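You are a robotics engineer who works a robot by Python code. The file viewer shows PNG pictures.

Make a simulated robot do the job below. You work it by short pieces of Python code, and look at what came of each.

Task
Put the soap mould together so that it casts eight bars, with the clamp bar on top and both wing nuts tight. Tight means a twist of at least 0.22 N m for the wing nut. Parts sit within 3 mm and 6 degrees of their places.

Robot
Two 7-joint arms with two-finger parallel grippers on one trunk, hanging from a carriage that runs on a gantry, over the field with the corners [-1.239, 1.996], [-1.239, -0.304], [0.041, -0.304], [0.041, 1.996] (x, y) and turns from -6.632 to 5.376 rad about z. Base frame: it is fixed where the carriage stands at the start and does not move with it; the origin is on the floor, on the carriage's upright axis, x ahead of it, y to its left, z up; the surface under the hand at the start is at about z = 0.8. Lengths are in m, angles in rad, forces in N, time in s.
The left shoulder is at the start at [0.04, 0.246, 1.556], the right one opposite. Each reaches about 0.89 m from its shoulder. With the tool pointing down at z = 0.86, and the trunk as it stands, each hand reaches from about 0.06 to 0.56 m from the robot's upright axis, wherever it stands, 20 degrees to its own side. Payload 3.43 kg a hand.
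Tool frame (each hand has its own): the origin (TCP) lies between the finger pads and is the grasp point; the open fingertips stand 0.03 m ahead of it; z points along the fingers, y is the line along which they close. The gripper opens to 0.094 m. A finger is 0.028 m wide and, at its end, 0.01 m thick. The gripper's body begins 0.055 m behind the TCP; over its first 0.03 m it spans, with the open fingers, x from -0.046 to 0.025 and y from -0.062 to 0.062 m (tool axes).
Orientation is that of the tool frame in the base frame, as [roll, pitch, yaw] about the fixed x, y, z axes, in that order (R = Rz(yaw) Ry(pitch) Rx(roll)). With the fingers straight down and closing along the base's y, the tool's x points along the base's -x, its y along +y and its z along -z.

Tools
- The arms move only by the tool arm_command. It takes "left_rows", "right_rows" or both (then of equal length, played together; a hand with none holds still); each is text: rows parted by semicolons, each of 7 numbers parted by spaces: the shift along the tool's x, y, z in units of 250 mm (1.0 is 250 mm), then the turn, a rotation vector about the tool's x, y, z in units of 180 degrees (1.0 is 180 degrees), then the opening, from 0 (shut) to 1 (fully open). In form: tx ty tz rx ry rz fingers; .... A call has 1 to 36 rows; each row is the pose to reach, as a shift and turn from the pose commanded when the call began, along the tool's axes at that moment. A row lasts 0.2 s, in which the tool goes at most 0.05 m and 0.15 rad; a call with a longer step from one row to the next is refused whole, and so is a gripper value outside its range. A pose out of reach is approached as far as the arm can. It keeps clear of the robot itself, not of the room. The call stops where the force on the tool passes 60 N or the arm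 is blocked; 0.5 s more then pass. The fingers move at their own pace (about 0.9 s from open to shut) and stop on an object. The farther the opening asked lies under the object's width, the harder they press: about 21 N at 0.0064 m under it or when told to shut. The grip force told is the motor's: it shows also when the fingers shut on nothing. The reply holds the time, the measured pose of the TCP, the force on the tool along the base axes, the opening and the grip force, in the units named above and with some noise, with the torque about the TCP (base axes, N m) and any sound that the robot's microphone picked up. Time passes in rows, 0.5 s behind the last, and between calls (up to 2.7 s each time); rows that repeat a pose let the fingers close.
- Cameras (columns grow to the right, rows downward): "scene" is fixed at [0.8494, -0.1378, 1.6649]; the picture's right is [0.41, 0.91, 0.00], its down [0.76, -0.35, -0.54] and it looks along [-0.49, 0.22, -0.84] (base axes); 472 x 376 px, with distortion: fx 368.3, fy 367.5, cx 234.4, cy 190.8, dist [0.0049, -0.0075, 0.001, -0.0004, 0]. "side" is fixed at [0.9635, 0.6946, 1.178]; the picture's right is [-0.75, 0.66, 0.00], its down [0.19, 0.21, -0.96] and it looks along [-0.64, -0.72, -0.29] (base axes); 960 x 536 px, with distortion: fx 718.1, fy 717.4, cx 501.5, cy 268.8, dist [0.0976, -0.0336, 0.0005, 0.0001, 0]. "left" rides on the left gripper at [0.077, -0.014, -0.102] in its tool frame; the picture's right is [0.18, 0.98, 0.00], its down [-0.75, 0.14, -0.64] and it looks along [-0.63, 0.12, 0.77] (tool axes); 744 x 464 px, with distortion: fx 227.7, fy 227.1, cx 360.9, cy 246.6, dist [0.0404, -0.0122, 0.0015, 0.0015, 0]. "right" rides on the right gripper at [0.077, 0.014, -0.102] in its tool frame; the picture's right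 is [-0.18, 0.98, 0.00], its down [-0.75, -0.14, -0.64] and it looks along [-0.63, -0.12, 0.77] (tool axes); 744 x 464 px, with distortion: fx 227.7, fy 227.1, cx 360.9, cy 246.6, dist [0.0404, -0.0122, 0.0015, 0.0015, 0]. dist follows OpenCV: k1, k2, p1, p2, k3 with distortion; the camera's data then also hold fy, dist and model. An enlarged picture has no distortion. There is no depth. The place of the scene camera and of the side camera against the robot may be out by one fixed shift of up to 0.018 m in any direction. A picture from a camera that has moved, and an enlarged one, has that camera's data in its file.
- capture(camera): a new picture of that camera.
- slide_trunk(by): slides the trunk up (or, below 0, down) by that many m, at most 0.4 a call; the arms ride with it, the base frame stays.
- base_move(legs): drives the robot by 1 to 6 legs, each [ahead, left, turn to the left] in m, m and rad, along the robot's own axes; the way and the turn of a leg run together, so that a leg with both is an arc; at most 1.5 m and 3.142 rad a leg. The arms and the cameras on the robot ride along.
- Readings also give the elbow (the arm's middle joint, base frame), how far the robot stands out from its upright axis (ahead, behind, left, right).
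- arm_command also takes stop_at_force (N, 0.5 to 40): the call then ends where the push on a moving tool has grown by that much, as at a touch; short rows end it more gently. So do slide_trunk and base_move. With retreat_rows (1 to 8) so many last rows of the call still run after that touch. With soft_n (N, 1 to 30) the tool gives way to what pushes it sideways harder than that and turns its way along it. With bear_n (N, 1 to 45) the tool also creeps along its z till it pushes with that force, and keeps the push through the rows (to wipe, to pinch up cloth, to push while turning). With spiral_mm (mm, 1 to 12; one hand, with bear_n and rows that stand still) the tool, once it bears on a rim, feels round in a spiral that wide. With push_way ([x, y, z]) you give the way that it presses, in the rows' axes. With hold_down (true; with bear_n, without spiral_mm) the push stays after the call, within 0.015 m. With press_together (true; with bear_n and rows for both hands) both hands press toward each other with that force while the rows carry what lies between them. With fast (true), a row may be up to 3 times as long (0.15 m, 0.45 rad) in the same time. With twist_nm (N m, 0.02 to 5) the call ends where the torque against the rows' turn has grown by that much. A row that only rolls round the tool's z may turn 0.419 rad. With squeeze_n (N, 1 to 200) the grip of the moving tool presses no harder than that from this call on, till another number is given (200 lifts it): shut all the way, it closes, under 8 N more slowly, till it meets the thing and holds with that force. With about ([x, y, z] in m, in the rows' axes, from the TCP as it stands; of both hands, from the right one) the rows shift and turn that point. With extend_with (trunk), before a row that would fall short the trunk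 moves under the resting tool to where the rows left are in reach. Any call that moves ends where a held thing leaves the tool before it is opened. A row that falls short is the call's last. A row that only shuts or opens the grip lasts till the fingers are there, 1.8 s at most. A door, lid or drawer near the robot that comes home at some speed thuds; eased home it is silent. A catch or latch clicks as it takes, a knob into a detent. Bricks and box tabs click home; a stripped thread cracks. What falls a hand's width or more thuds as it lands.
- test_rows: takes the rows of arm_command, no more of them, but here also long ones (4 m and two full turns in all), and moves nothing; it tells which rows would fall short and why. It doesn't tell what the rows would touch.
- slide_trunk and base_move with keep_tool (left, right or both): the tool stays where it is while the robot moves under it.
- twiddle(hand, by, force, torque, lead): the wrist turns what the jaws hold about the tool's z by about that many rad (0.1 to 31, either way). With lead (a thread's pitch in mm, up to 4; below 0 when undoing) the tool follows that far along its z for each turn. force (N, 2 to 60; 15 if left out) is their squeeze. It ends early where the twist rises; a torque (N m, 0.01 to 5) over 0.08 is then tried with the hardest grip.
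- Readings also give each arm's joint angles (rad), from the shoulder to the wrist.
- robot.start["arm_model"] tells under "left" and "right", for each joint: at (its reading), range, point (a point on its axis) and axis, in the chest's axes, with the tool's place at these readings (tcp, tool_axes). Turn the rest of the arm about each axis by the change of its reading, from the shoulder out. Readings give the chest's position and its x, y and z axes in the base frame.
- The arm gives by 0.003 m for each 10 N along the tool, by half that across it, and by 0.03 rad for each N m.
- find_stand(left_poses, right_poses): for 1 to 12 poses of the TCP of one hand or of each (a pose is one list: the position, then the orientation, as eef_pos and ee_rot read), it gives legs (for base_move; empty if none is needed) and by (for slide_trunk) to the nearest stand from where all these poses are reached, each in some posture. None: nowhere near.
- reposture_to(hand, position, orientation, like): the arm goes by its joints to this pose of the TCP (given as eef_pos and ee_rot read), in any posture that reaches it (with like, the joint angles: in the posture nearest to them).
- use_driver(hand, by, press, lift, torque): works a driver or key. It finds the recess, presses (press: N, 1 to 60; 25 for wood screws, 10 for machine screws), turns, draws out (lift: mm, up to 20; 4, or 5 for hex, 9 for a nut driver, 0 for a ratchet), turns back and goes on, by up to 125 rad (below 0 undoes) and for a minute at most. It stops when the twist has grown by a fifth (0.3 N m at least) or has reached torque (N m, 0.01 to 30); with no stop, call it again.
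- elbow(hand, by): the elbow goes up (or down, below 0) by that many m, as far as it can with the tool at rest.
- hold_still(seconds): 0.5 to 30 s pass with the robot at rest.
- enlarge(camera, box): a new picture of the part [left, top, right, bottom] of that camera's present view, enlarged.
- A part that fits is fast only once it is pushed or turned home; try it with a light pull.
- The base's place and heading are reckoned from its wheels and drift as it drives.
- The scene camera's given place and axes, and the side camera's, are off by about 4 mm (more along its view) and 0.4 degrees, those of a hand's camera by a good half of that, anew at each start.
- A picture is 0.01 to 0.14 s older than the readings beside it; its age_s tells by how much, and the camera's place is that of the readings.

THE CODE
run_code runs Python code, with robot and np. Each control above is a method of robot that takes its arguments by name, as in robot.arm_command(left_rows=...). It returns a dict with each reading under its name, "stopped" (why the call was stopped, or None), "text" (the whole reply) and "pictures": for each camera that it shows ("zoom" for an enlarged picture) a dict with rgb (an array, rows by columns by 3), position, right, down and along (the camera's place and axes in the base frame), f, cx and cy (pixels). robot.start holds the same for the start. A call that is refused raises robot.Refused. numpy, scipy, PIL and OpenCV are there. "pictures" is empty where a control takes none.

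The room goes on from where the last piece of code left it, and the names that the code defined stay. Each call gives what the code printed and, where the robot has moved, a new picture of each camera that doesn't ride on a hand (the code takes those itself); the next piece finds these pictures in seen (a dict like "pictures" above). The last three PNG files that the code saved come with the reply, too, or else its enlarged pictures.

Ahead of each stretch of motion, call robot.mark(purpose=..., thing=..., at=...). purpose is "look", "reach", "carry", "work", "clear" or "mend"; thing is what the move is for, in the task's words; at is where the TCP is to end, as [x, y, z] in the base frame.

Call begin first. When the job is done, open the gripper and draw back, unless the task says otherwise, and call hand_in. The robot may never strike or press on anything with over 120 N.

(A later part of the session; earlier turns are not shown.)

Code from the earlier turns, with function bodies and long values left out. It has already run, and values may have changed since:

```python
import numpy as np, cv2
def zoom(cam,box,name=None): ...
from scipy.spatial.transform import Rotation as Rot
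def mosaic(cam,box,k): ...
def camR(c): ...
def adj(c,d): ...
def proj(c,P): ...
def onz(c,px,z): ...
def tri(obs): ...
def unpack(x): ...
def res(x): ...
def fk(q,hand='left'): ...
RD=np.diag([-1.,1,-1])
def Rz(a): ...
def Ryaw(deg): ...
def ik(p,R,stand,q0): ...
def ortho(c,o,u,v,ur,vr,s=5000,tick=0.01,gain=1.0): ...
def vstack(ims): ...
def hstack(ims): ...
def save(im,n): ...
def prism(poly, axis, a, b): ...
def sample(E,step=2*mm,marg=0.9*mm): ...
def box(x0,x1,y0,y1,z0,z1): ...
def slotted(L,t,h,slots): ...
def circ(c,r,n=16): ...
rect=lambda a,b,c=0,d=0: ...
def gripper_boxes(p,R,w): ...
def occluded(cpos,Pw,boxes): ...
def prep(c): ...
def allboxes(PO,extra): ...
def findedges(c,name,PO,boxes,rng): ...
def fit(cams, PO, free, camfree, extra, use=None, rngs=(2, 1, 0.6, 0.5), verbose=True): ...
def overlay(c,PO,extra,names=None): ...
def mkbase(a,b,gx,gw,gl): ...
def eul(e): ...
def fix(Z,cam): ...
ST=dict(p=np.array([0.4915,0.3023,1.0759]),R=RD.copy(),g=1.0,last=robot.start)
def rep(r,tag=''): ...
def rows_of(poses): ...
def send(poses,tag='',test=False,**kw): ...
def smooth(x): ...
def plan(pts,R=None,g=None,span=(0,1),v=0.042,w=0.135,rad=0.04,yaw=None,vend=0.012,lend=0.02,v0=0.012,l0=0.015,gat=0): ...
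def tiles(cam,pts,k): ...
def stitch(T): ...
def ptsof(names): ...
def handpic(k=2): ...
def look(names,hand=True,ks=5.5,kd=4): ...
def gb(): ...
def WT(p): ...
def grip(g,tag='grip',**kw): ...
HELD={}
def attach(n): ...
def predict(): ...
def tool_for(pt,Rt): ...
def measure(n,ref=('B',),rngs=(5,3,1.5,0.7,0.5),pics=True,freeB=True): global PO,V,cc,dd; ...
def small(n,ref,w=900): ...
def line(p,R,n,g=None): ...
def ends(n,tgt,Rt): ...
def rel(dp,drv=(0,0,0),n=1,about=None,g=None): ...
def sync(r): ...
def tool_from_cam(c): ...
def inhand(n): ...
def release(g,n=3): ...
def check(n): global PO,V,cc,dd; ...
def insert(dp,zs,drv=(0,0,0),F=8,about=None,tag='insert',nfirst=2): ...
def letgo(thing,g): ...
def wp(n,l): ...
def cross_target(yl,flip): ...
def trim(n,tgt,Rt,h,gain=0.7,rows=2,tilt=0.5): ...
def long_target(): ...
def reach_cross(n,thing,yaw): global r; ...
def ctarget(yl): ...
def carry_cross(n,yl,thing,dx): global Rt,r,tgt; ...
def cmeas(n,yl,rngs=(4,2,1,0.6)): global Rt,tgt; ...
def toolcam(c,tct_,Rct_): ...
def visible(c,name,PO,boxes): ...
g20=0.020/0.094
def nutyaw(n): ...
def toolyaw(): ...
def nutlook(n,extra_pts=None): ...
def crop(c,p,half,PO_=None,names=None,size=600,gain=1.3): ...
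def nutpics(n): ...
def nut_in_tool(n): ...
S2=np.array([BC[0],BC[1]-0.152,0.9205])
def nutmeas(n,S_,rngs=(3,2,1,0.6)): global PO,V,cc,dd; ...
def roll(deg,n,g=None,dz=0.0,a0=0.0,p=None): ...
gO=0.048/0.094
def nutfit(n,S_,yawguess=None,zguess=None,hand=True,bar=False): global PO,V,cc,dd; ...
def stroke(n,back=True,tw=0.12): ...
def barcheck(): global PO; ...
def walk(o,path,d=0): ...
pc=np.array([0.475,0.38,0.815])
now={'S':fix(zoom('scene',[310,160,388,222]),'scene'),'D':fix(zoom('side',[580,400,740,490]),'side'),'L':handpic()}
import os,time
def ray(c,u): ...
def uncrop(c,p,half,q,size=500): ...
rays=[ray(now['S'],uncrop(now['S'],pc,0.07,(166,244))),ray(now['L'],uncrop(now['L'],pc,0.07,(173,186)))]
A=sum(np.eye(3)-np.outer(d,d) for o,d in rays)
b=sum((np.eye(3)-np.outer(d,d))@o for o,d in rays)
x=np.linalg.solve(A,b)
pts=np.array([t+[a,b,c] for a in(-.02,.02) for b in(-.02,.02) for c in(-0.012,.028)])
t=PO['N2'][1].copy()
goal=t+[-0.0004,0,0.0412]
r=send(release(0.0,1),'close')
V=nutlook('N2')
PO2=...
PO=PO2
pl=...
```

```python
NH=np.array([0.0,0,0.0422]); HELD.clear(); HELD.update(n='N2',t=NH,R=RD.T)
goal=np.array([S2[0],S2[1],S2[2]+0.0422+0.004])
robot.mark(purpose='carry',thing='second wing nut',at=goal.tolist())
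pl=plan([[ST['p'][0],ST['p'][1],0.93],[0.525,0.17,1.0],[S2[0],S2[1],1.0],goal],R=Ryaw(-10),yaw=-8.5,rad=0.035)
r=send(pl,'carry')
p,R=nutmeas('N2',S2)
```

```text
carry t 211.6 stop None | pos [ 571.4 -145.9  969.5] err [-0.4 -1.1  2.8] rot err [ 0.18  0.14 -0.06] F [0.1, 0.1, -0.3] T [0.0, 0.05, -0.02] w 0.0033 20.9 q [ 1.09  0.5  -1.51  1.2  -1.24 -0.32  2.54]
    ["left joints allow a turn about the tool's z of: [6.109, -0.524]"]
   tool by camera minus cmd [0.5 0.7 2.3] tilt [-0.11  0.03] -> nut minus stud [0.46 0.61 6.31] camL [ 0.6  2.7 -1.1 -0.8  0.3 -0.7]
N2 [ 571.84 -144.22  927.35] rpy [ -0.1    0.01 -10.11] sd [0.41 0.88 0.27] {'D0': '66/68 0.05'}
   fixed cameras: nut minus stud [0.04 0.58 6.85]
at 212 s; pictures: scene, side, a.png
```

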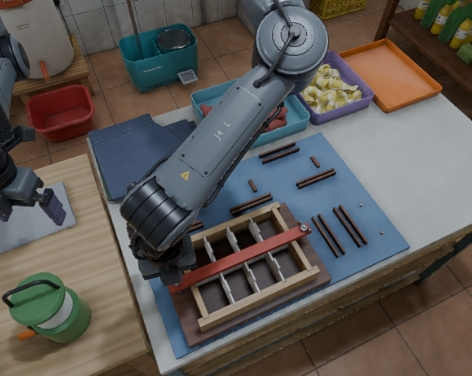

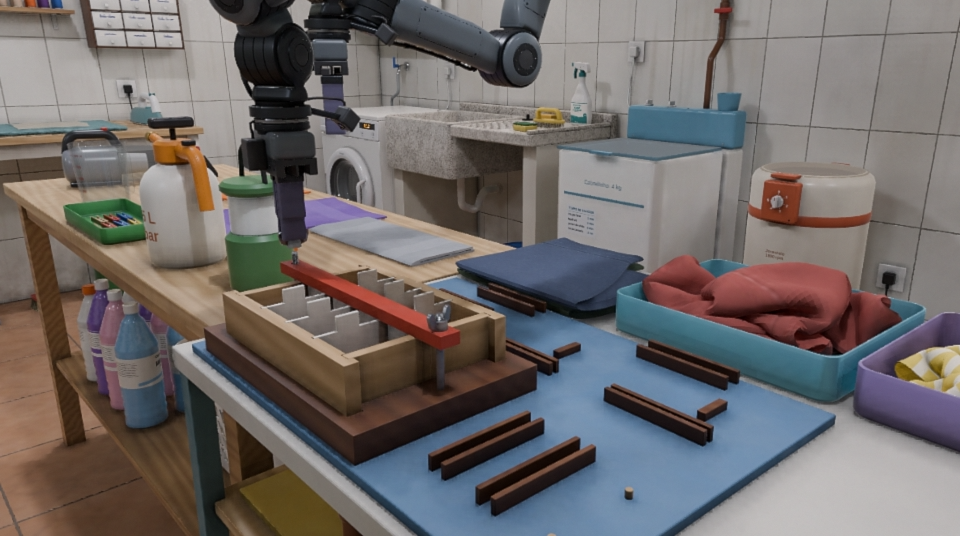

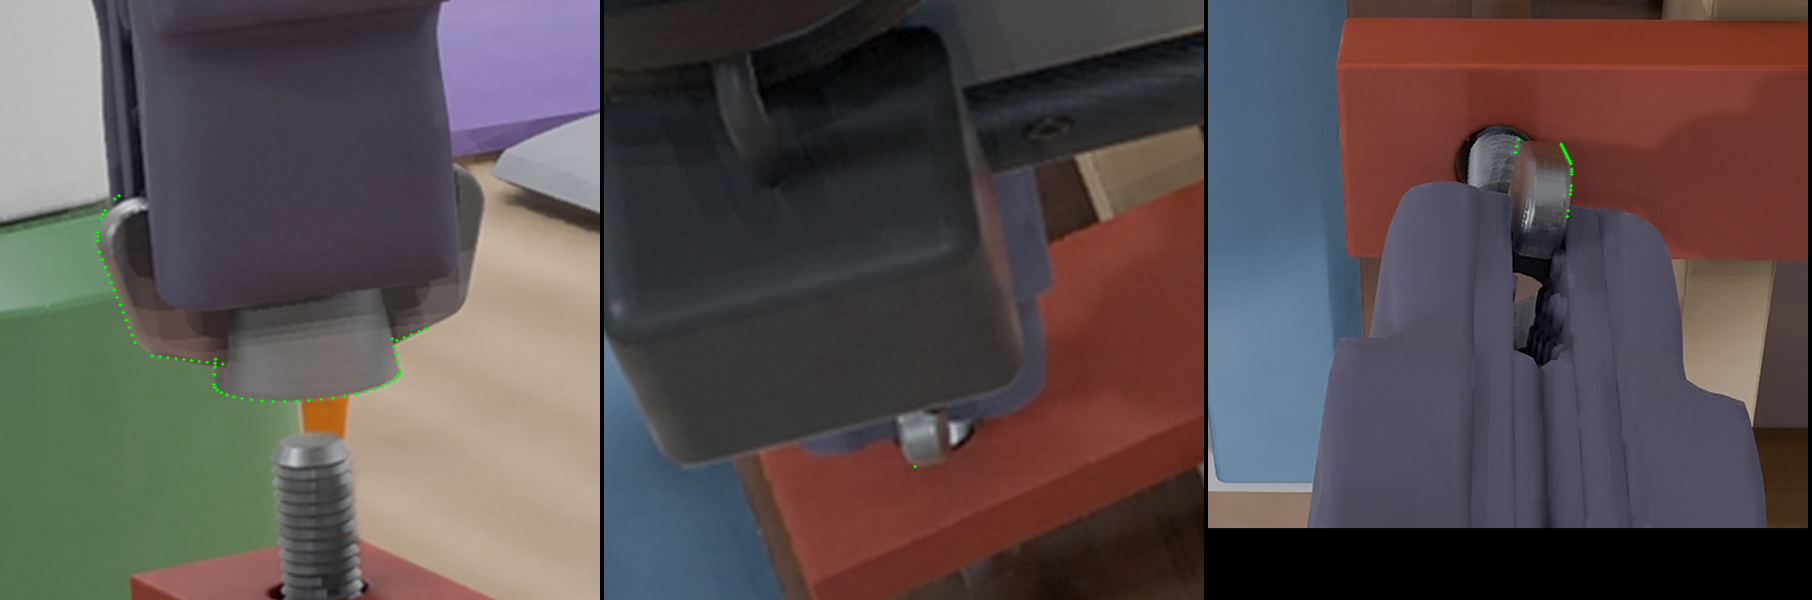

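```python
robot.mark(purpose='carry',thing='second wing nut',at=(ST['p']+[0,-0.0005,-0.0176]).tolist())
r=insert((-0.05,-0.5,-4.0),[5.5,7,8.5,10,12,14,15.5,16.5,17.5,18.3,19],F=3)
p,R=nutmeas('N2',S2)
```

```text
insert t 214.4 stop stopped in row 12 (left hand): the force on the tool changed by as much as was asked; the commanded pose now lies on the row's line, as far along as the tool got | pos [ 571.3 -147.2  952.2] err [-0.5 -1.9  4.5] rot err [ 0.18  0.14 -0.06] F [-0.2, 0.1, 0.6] T [0.02, 0.02, -0.01] w 0.0033 20.8 q [ 1.07  0.48 -1.52  1.15 -1.21 -0.32  2.5 ]
    ["left joints allow a turn about the tool's z of: [5.934, -0.698]", "stopped in row 12 (left hand): the force on the tool changed by as much as was asked; the commanded pose now lies on the row's line, as far along as the tool got"]
   tool by camera minus cmd [0.4 0.6 2.2] tilt [-0.09  0.  ] -> nut minus stud [  0.34   0.08 -11.08] camL [-1.2  1.6 -1.4 -2.1  1.6 -0. ]
N2 [ 571.79 -144.71  909.71] rpy [ -0.08  -0.02 -10.13] sd [0.41 0.87 0.28] {'D0': '69/69 0.06'}
   fixed cameras: nut minus stud [ -0.01   0.09 -10.79]
at 214 s; pictures: scene, side, a.png
```

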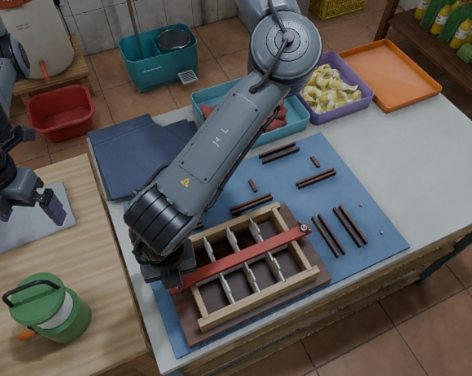

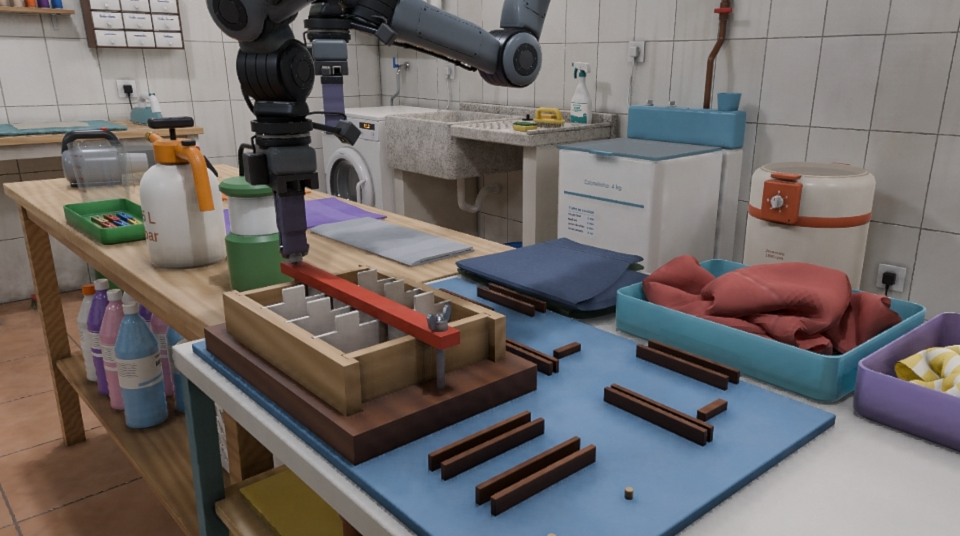

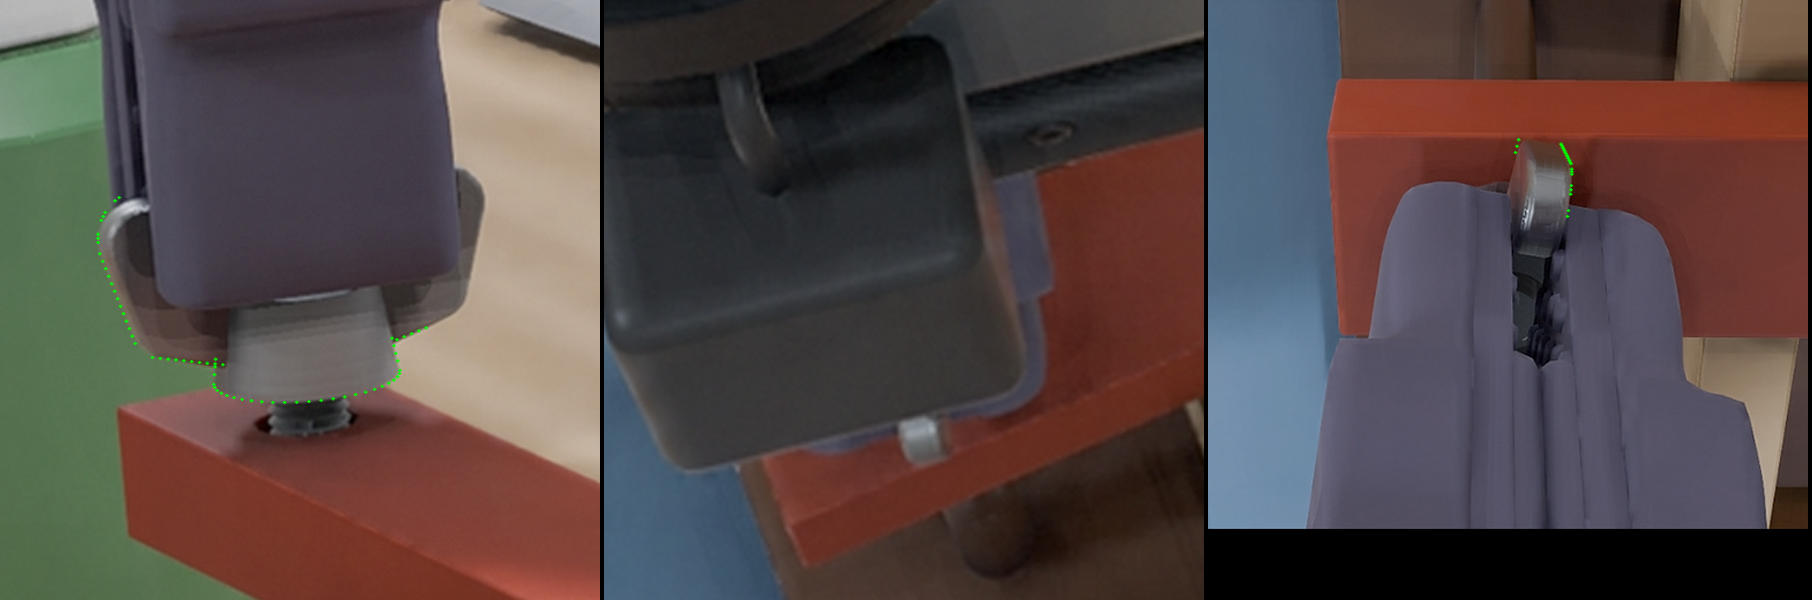

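```python
robot.mark(purpose='work',thing='second wing nut',at=(ST['p']-[0,0,0.0018]).tolist())
p0=ST['p']-np.array([0,0,0.0008])
pl=roll(5,1,dz=.8)+roll(280,16,a0=5,p=p0,dz=0.97)
send(pl,test=True)
r=send(pl,'first turn',twist_nm=0.15)
print(toolyaw(),ST['p'])
p,R=nutmeas('N2',S2)
```

```text
17 rows every row is in reach
first turn t 219.4 stop None | pos [ 570.9 -146.8  952.2] err [-0.9 -1.5  4.6] rot err [ 0.17  0.09 -0.16] F [-2.3, 3.0, 4.0] T [0.0, 0.0, 0.05] w 0.0035 20.8 q [ 1.42  0.38 -2.22  1.26 -0.86  0.06 -2.12]
    ["left joints allow a turn about the tool's z of: [1.047, -6.283]"]
65.00000000000023 [ 0.5718 -0.1453  0.9476]
   tool by camera minus cmd [0.5 0.4 4.1] tilt [0.38 0.22] -> nut minus stud [  0.31   0.14 -11.  ] camL [ 0.8  0.5 -0.7  2.2  1.5 -1.1]
N2 [ 571.8  -144.99  908.67] rpy [ 0.32 -0.25 65.22] sd [0.17 0.25 0.15] {'S0': '15/15 0.03', 'D0': '73/74 0.08'}
   fixed cameras: nut minus stud [ -0.    -0.19 -11.83]
at 219 s; pictures: scene, side, a.png
```

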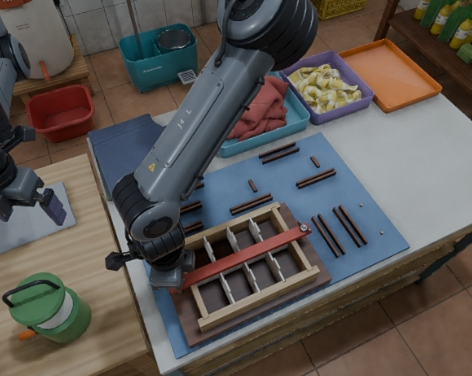

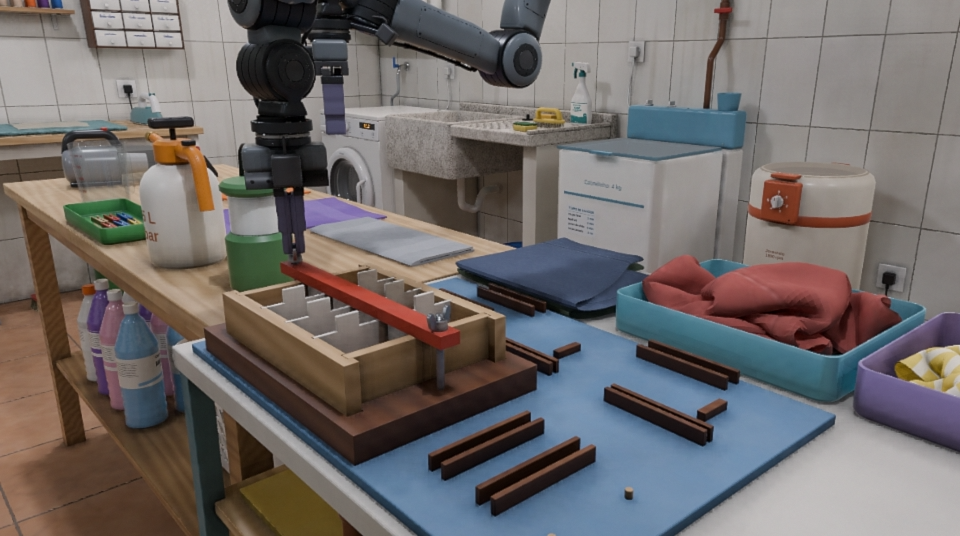

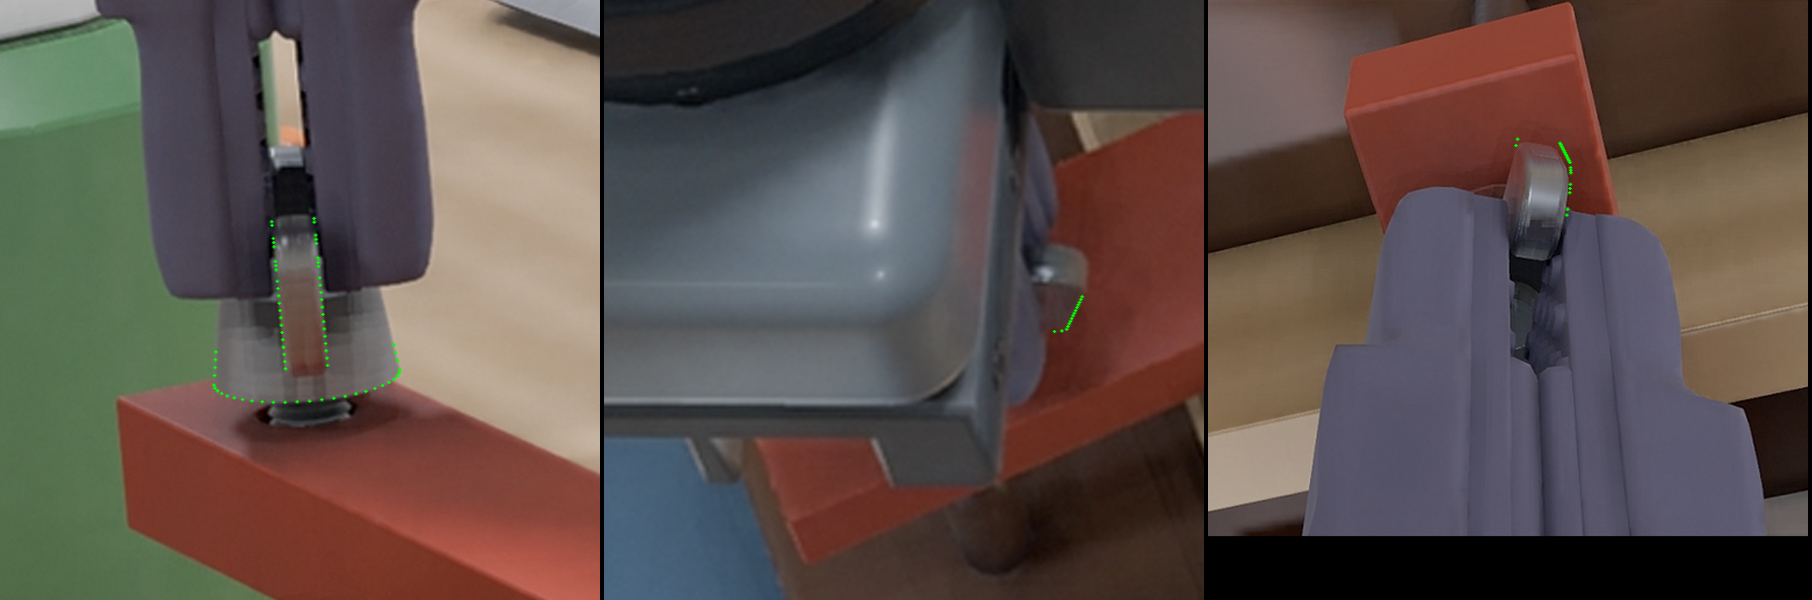

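```python
HELD.clear()
robot.mark(purpose='work',thing='second wing nut',at=(ST['p']-[0,0,0.0045]).tolist())
r=send(release(gO,1)+roll(-270,12,g=gO,dz=4.5),'back')
nutfit('N2',S2,yawguess=65,zguess=0.9087)
```

```text
back t 223.7 stop None | pos [ 571.5 -146.6  945.5] err [-0.3 -1.3  2.4] rot err [-0.08 -0.09  0.27] F [-0.7, -0.7, 0.8] T [0.02, -0.03, 0.0] w 0.0476 0.1 q [ 0.87  0.45 -1.13  1.09 -1.32 -0.58  2.08]
    ["left joints allow a turn about the tool's z of: [5.76, -4.189]"]
N2 [ 572.01 -144.8   908.43] rpy [-0.62 -0.04 65.38] sd [0.15 0.08 0.23] {'S0': '19/20 0.15', 'L0': '162/168 0.19', 'L1': '159/168 0.15'}
   nut over bar 3.93 mm, yaw 65.4; tool yaw -25.0; pad centre minus stud [-0.12  0.19] tips over bar 11.2
at 224 s; pictures: scene, side, a.png
```

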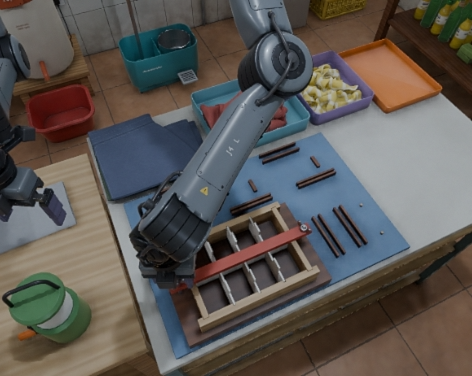

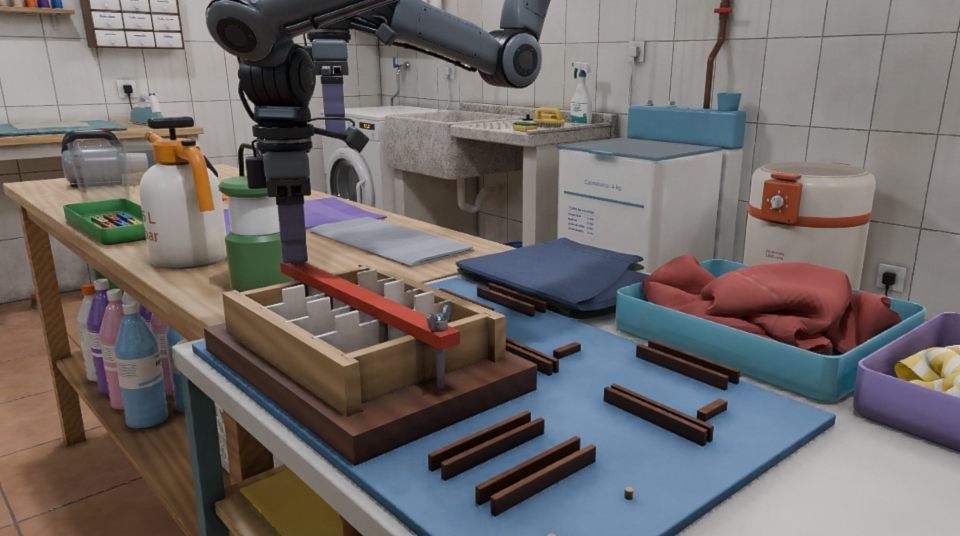

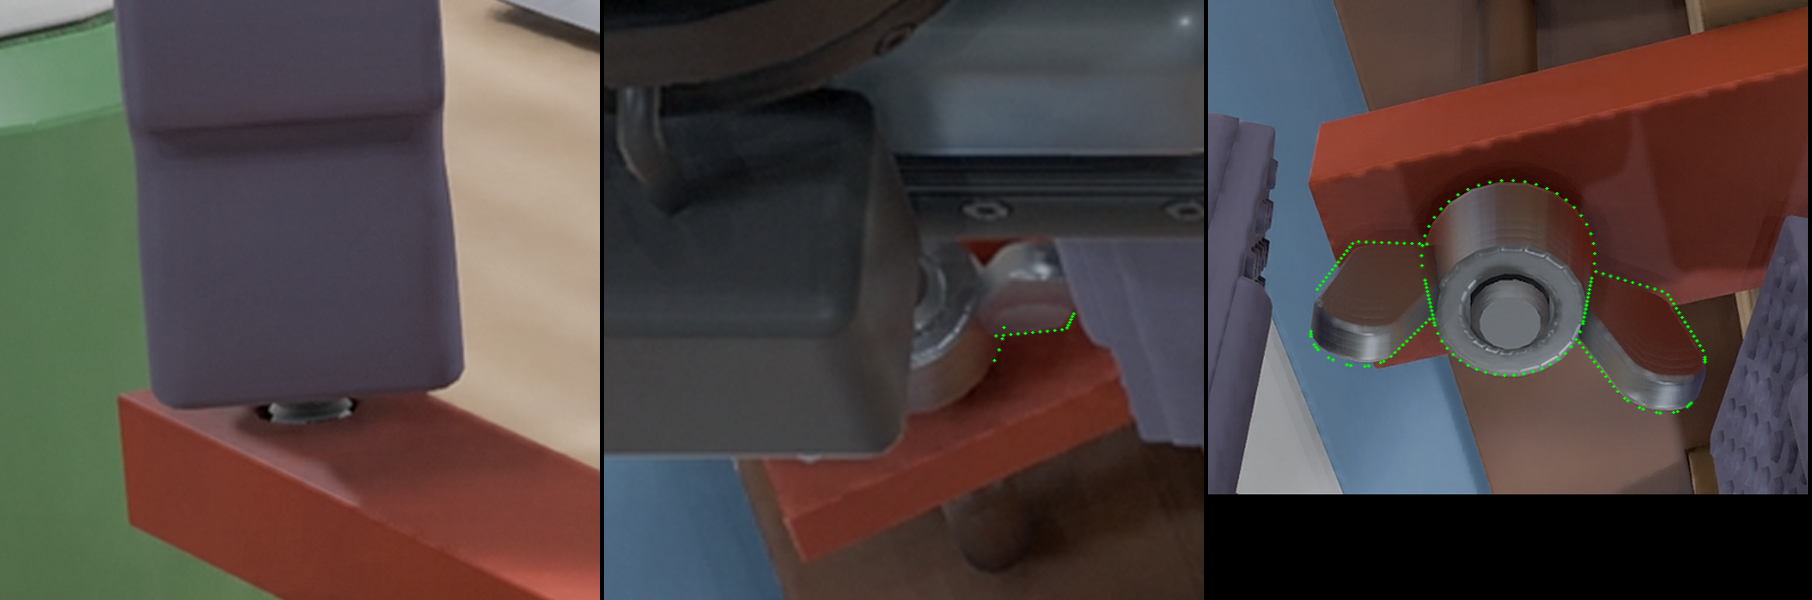

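```python
robot.mark(purpose='work',thing='second wing nut',at=(ST['p']-[0,0,0.0031]).tolist())
for k in range(5):
    if not stroke('N2'): print('stopped',k); break
nutfit('N2',S2,yawguess=65)
```

```text
turn t 226.3 stop None | pos [ 571.6 -147.2  944.8] err [-0.2 -1.9  2.3] rot err [ 0.06  0.48 -0.09] F [-2.1, 1.5, 1.3] T [0.02, 0.06, 0.05] w 0.0371 10.5 q [ 1.21  0.46 -1.83  1.18 -1.07 -0.14 -0.77]
    ["left joints allow a turn about the tool's z of: [2.618, -6.283]"]
back t 229.0 stop None | pos [ 570.7 -146.8  944. ] err [-1.1 -1.5  1.5] rot err [-0.21 -0.09  0.39] F [0.3, 0.2, -0.9] T [-0.05, 0.05, -0.03] w 0.0483 0.0 q [ 0.87  0.45 -1.14  1.09 -1.32 -0.57  2.08]
    ["left joints allow a turn about the tool's z of: [5.76, -4.189]"]
turn t 231.7 stop None | pos [ 570.6 -145.1  945. ] err [-1.2  0.2  3.1] rot err [-0.01  0.19 -0.04] F [-1.8, 1.0, 0.3] T [0.0, 0.05, 0.0] w 0.0371 10.1 q [ 1.21  0.46 -1.84  1.18 -1.06 -0.13 -0.76]
    ["left joints allow a turn about the tool's z of: [2.618, -6.283]"]
back t 234.4 stop None | pos [ 572.5 -145.8  944.9] err [ 0.7 -0.5  3. ] rot err [ 0.01 -0.07  0.21] F [-0.1, -0.5, 0.6] T [0.0, -0.02, 0.01] w 0.0483 0.0 q [ 0.86  0.44 -1.11  1.08 -1.32 -0.6   2.06]
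    ["left joints allow a turn about the tool's z of: [5.76, -4.189]"]
turn t 237.0 stop None | pos [ 570.8 -145.7  943.6] err [-1.  -0.4  2.3] rot err [-0.06 -0.04 -0.04] F [-1.5, 0.7, -0.4] T [0.01, 0.05, 0.08] w 0.0372 9.9 q [ 1.2   0.46 -1.81  1.18 -1.07 -0.16 -0.78]
    ["left joints allow a turn about the tool's z of: [2.618, -6.283]"]
back t 239.7 stop None | pos [ 572.4 -145.3  942.4] err [0.6 0.  1.1] rot err [ 0.17 -0.27  0.16] F [0.1, -0.1, -1.4] T [0.03, 0.05, 0.0] w 0.0482 0.1 q [ 0.86  0.44 -1.11  1.08 -1.32 -0.6   2.06]
    ["left joints allow a turn about the tool's z of: [5.76, -4.189]"]
turn t 242.3 stop None | pos [ 570.6 -146.8  942.9] err [-1.2 -1.5  2.3] rot err [-0.06  0.09  0.13] F [-2.2, 0.4, -0.1] T [0.0, 0.03, 0.04] w 0.0369 10.6 q [ 1.2   0.46 -1.82  1.17 -1.07 -0.15 -0.78]
    ["left joints allow a turn about the tool's z of: [2.618, -6.283]"]
back t 245.0 stop None | pos [ 571.4 -146.5  944.3] err [-0.4 -1.2  3.7] rot err [ 0.04 -0.27  0.16] F [-0.1, -0.1, 0.1] T [0.02, 0.06, 0.02] w 0.048 0.1 q [ 0.86  0.44 -1.11  1.08 -1.32 -0.6   2.06]
    ["left joints allow a turn about the tool's z of: [5.76, -4.189]"]
turn t 248.3 stop None | pos [ 569.8 -145.4  942.8] err [-2.  -0.1  2.8] rot err [ 0.07  0.22 -0.04] F [1.7, -0.9, -0.4] T [-0.02, -0.06, -0.03] w 0.0374 10.5 q [ 1.2   0.45 -1.82  1.17 -1.06 -0.15 -0.78]
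    ["left joints allow a turn about the tool's z of: [2.618, -6.283]"]
back t 251.2 stop None | pos [ 571.5 -145.5  942.9] err [-0.3 -0.2  2.9] rot err [ 0.24 -0.24  0.16] F [0.1, -0.1, -0.2] T [-0.02, -0.01, -0.01] w 0.048 0.2 q [ 0.87  0.44 -1.14  1.08 -1.32 -0.58  2.07]
    ["left joints allow a turn about the tool's z of: [5.76, -4.189]"]
N2 [ 572.03 -144.84  904.87] rpy [-0.33  0.22 68.78] sd [0.2  0.1  0.31] {'S0': '14/15 0.30', 'L0': '124/131 0.24', 'L1': '122/131 0.14'}
   nut over bar 0.37 mm, yaw 68.8; tool yaw -25.0; pad centre minus stud [ 0.26 -0.15] tips over bar 8.8
at 251 s; pictures: scene, side, a.png
```

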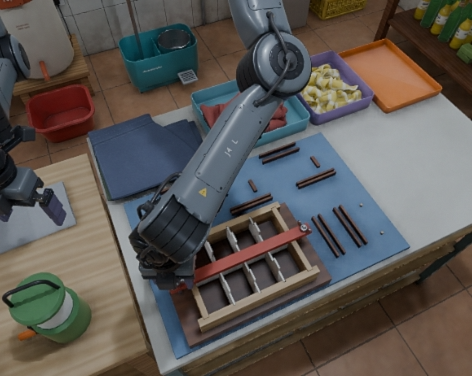

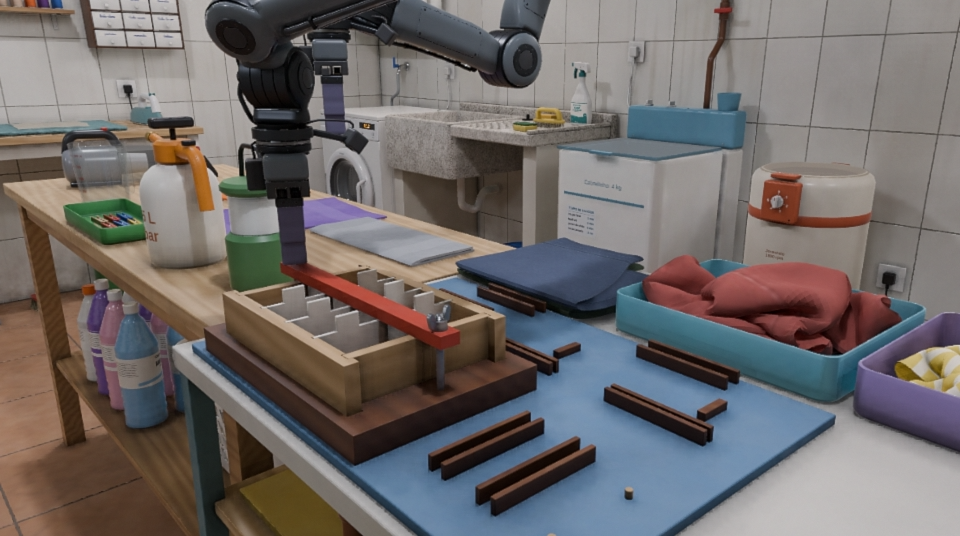

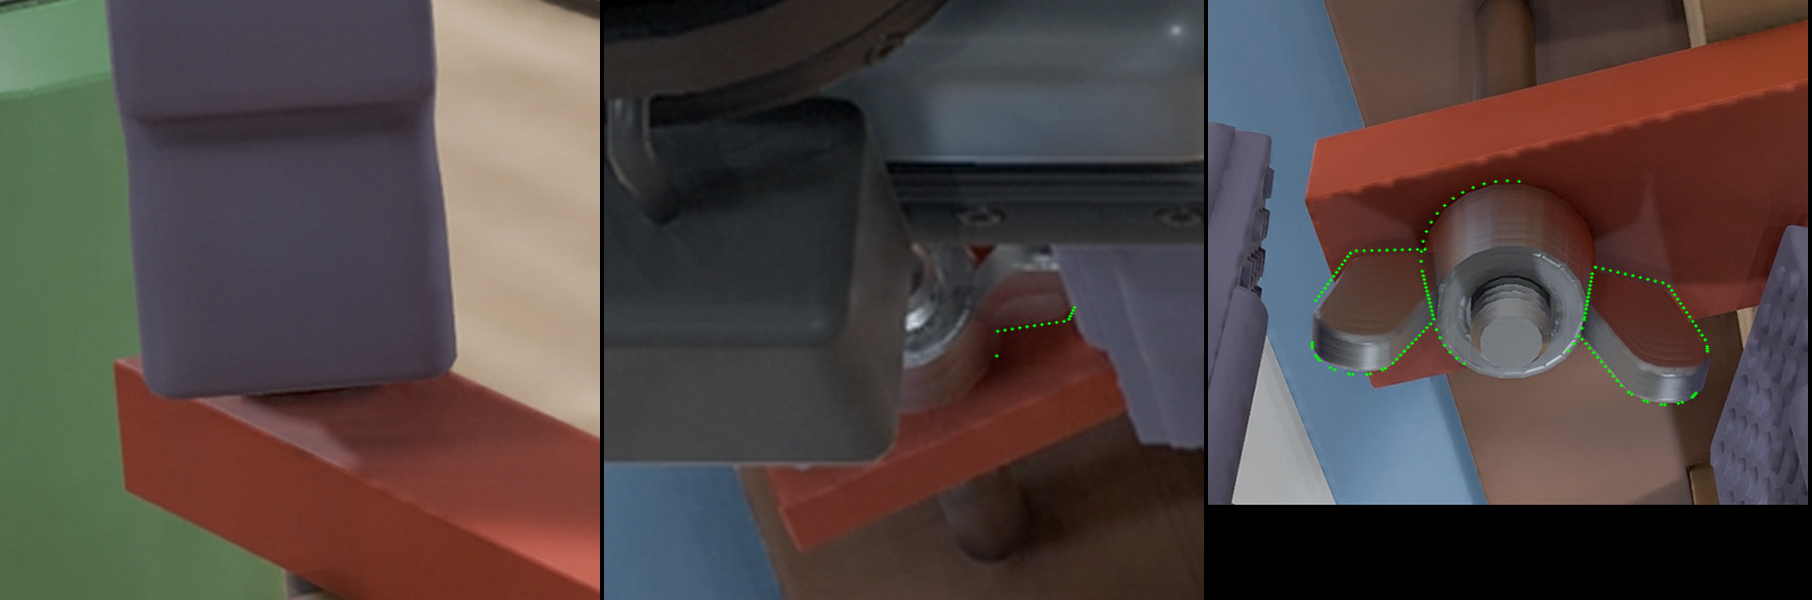

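```python
def tz(r): return r['left_wrist_torque'][2]
def syncroll(r,R0):
    Rm=Rot.from_euler('xyz',r['left_ee_rot']).as_matrix(); d=Rm@R0.T
    return np.degrees(np.arctan2(d[1,0],d[0,0]))
robot.mark(purpose='work',thing='second wing nut',at=(ST['p']-[0,0,0.001]).tolist())
R0=ST['R'].copy(); p0=ST['p'].copy()
pl=release(0.0,1)+roll(184,8,g=0.0,dz=0.64)+roll(132,22,g=0.0,a0=184,p=p0-[0,0,0.00064],dz=0.46)
send(pl,test=True)
r=send(pl,'seat',twist_nm=0.15)
a=(-syncroll(r,R0))%360; print('turned',a)
if r['stopped']: ST['R']=Rz(np.radians(-a))@R0; ST['p']=p0-[0,0,a/360*0.00125]
print(r['text'])
nutfit('N2',S2,yawguess=toolyaw()+90); c2=barcheck()
```

```text
31 rows every row is in reach
seat t 260.5 stop stopped in row 30 (left hand): the torque grew by the amount asked; the commanded pose is now the measured one | pos [ 570.7 -145.9  942.1] err [-1.1 -0.6  3.2] rot err [0.12 0.24 9.17] F [-0.1, 0.9, -0.3] T [0.05, 0.02, -0.09] w 0.0367 20.7 q [ 1.46  0.33 -2.35  1.26 -0.76  0.12 -2.69]
    ["left joints allow a turn about the tool's z of: [0.349, -6.283]", 'stopped in row 30 (left hand): the torque grew by the amount asked; the commanded pose is now the measured one']
turned 306.8339688766772
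time: 260.5
left_eef_pos: [0.5707, -0.1459, 0.9421]
left_ee_rot: [3.138, -0.003, -2.65]
left_ft_force: [-0.1, 0.9, -0.3]
left_wrist_torque: [0.05, 0.02, -0.09]
left_grip_width: 0.0367
left_grasp_force: 20.7
left_joint angles: [1.457, 0.333, -2.347, 1.26, -0.761, 0.124, -2.688]
left_elbow: [0.4988, 0.0465, 1.4103]
right_eef_pos: [0.3913, -0.3458, 1.0755]
right_ee_rot: [3.141, 0.001, 2.629]
right_ft_force: [0.4, 0.3, 0.0]
right_wrist_torque: [-0.02, 0.01, 0.02]
right_grip_width: 0.0939
right_grasp_force: 0.0
right_joint angles: [0.244, -0.082, -0.44, 1.728, 0.077, -1.983, 0.375]
right_elbow: [0.0497, -0.3191, 1.151]
left joints allow a turn about the tool's z of: [0.349, -6.283]
trunk travel left (down, up): [-0.622, 0.159]
robot x, y, heading: [0.0221, -0.0713, -0.51]
stands out: [0.573, 0.094, 0.42, 0.308]
chest position: [0.0213, -0.0698, 1.4693]
chest axes: [[0.8718, -0.4898, 0.0], [0.4898, 0.8718, 0.0001], [0.0, -0.0001, 1.0]]
stopped in row 30 (left hand): the torque grew by the amount asked; the commanded pose is now the measured one
N2 [ 572.13 -144.5   904.45] rpy [ -0.35   0.22 121.71] sd [0.11 0.1  0.12] {'S0': '6/6 0.13', 'D0': '65/70 0.11', 'L0': '115/119 0.18', 'L1': '117/119 0.17'}
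   nut over bar -0.05 mm, yaw 121.7; tool yaw 28.2; pad centre minus stud [0.13 0.02] tips over bar 7.7
R [571.73   6.23 890.45] rpy [ 0.07 -0.11 -0.09] sd [0.08 0.16 0.07] {'S0': '235/235 0.16', 'D0': '280/283 0.10'}
   bar bottom at studs [np.float64(890.26), np.float64(890.64)]
at 260 s; pictures: scene, side, a.png
```

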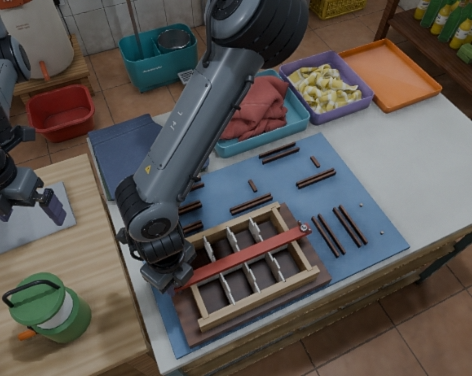

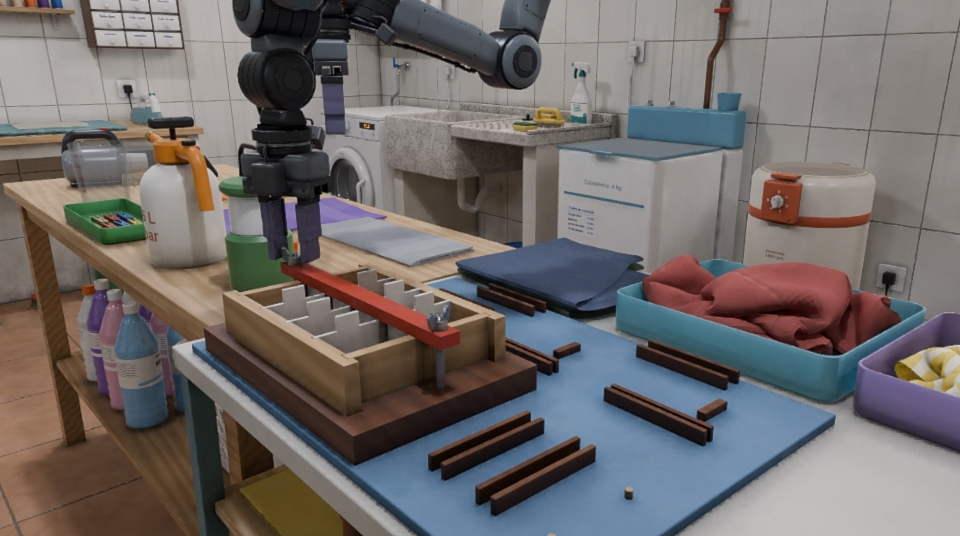

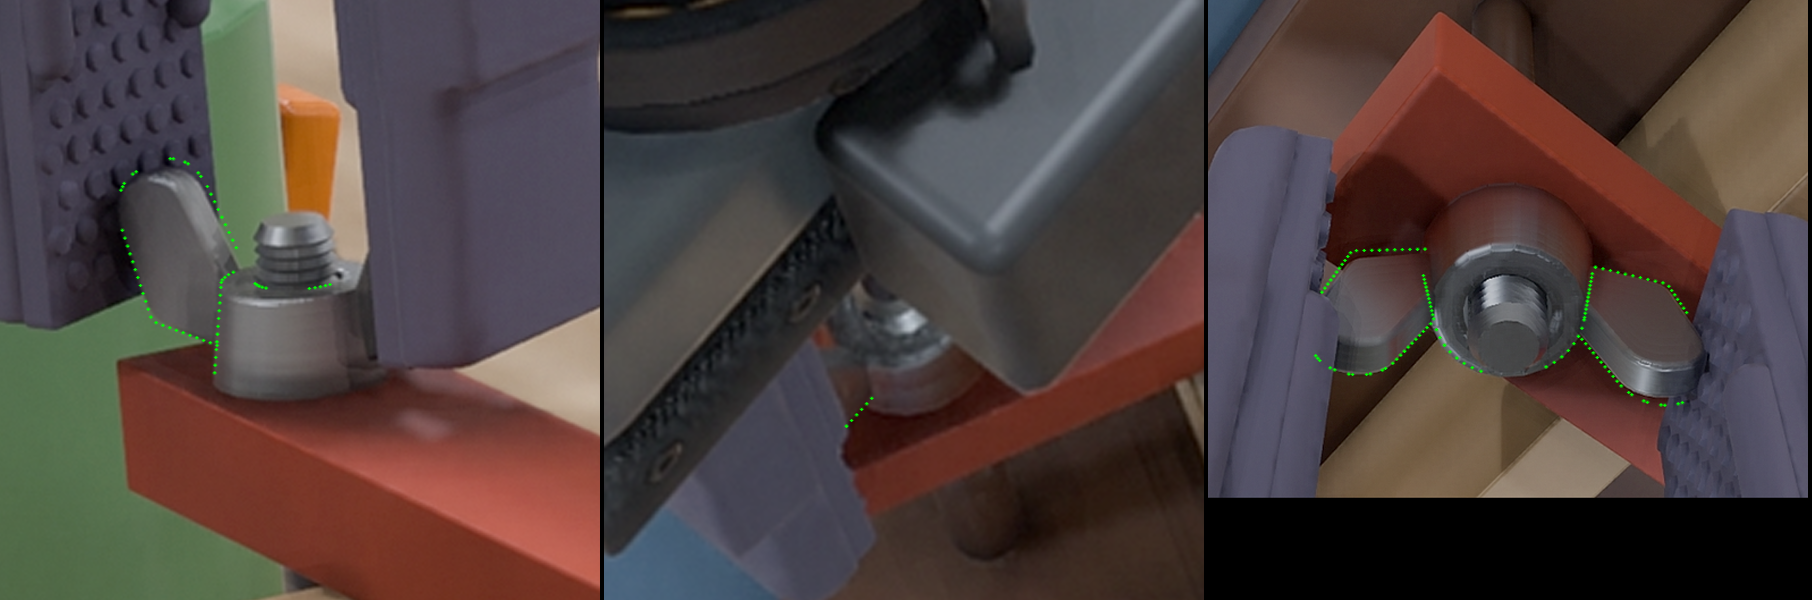

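```python
rs=[robot.capture(camera='scene') for i in range(12)]
print(rs[0].keys()); print([ (x.get('time'),x.get('left_wrist_torque')) for x in rs])
```

```text
dict_keys(['stopped', 'text', 'taken', 'pictures'])
[(None, None), (None, None), (None, None), (None, None), (None, None), (None, None), (None, None), (None, None), (None, None), (None, None), (None, None), (None, None)]
at 260 s; pictures: none, as the robot has not moved
```

```python
robot.mark(purpose='work',thing='second wing nut',at=ST['p'].tolist())
r=send(release(gO,1)+roll(-180,8,g=gO),'back')
def tighten(deg,n,close=False,tw=0.45):
    R0=ST['R'].copy(); p0=ST['p'].copy()
    r=send((release(0.0,1) if close else [])+roll(deg,n,g=0.0,dz=1.25*deg/360),'tighten',twist_nm=tw)
    a=-syncroll(r,R0); print('turned %.1f, twist %.2f'%(a,tz(r)), r.get('sound'))
    if r['stopped']: ST['R']=Rz(np.radians(-a))@R0; ST['p']=p0-[0,0,a/360*0.00125]
    return r
r=tighten(30,5,close=True)
nutfit('N2',S2,yawguess=toolyaw()+93); c2=barcheck()
```

```text
back t 263.0 stop None | pos [ 571.9 -144.4  942.8] err [0.1 0.9 3.9] rot err [0.3  0.36 0.48] F [-0.3, -1.6, -0.4] T [0.02, -0.02, -0.02] w 0.0475 0.1 q [ 1.08  0.48 -1.57  1.14 -1.18 -0.29  0.04]
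    ["left joints allow a turn about the tool's z of: [3.491, -6.283]"]
tighten t 264.9 stop None | pos [ 572.6 -146.3  940.8] err [ 0.8 -1.   2. ] rot err [0.27 0.22 0.69] F [-0.8, 0.2, -0.1] T [-0.04, 0.02, 0.17] w 0.0366 20.7 q [ 1.14  0.47 -1.68  1.15 -1.14 -0.23 -0.42]
    ["left joints allow a turn about the tool's z of: [2.967, -6.283]"]
turned 29.3, twist 0.17 None
N2 [ 571.91 -144.78  904.6 ] rpy [ -0.51  -0.02 -83.  ] sd [0.12 0.09 0.19] {'S0': '83/105 0.12', 'D0': '45/46 0.07', 'L0': '141/148 0.21', 'L1': '136/143 0.15'}
   nut over bar 0.10 mm, yaw -83.0; tool yaw 178.2; pad centre minus stud [0.38 0.04] tips over bar 7.2
R [571.74   6.28 890.44] rpy [ 0.07 -0.12 -0.09] sd [0.08 0.14 0.07] {'S0': '243/246 0.12', 'D0': '281/281 0.14'}
   bar bottom at studs [np.float64(890.26), np.float64(890.62)]
at 265 s; pictures: scene, side, a.png
```

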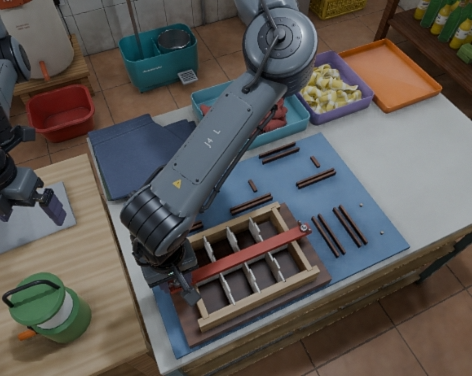

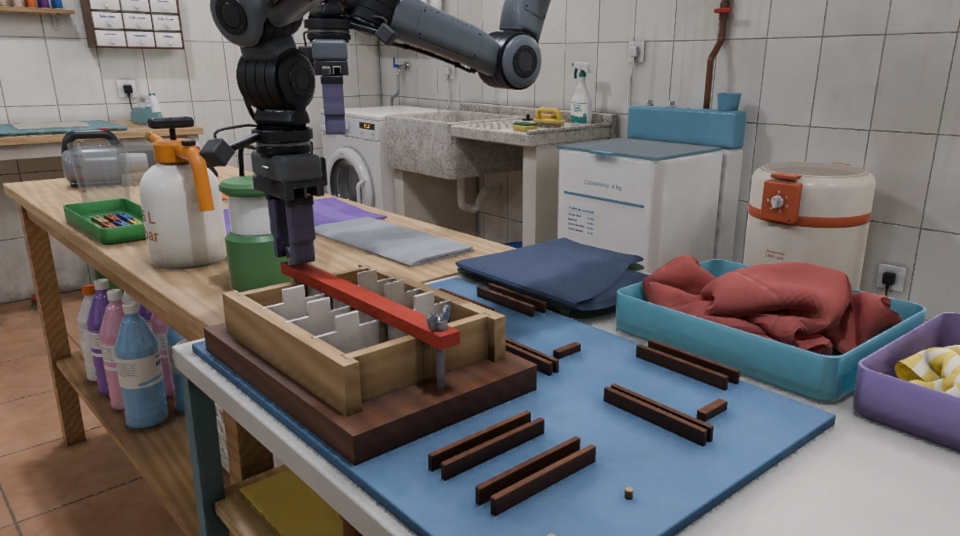

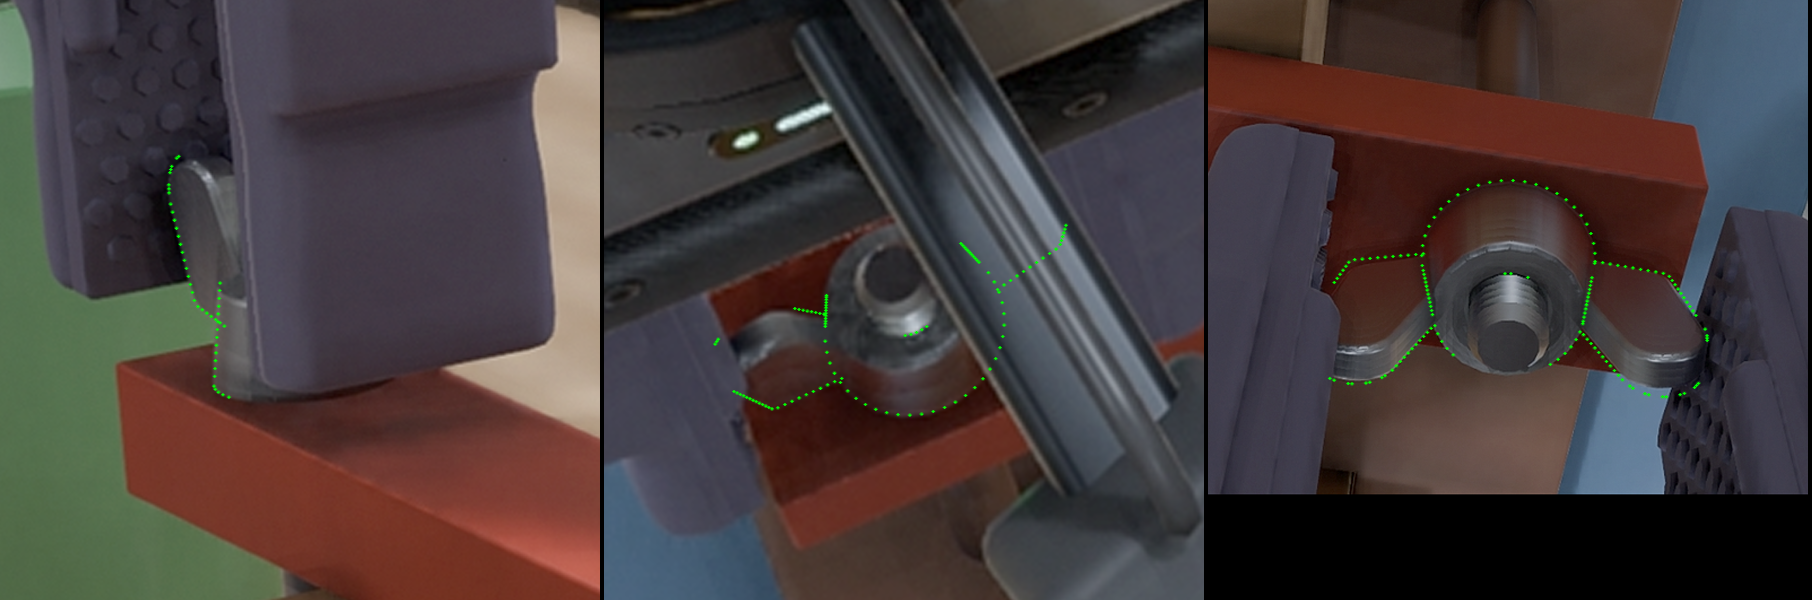

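```python
robot.mark(purpose='work',thing='second wing nut',at=ST['p'].tolist())
r=tighten(36,6,tw=0.3)
nutfit('N2',S2,yawguess=toolyaw()+102); c2=barcheck()
```

```text
tighten t 266.5 stop None | pos [ 572.7 -146.2  940.8] err [ 0.9 -0.9  2.1] rot err [-0.07  0.34  0.42] F [0.0, -0.7, 0.1] T [0.0, -0.03, 0.0] w 0.015 21.3 q [ 1.2   0.46 -1.81  1.18 -1.07 -0.15 -0.99]
    ["left joints allow a turn about the tool's z of: [2.443, -6.283]"]
turned 35.6, twist 0.00 None
N2 [ 571.79 -144.7   904.86] rpy [   0.01   -0.05 -115.83] sd [0.3  0.18 0.6 ] {'S0': '6/10 0.40', 'L0': '17/19 0.08', 'L1': '16/19 0.08'}
   nut over bar 0.36 mm, yaw -115.8; tool yaw 142.2; pad centre minus stud [ 0.17 -0.03] tips over bar 7.1
R [571.73   6.22 890.46] rpy [ 0.1  -0.12 -0.1 ] sd [0.09 0.13 0.08] {'S0': '232/232 0.15', 'D0': '265/272 0.10'}
   bar bottom at studs [np.float64(890.19), np.float64(890.72)]
at 266 s; pictures: scene, side, a.png
```

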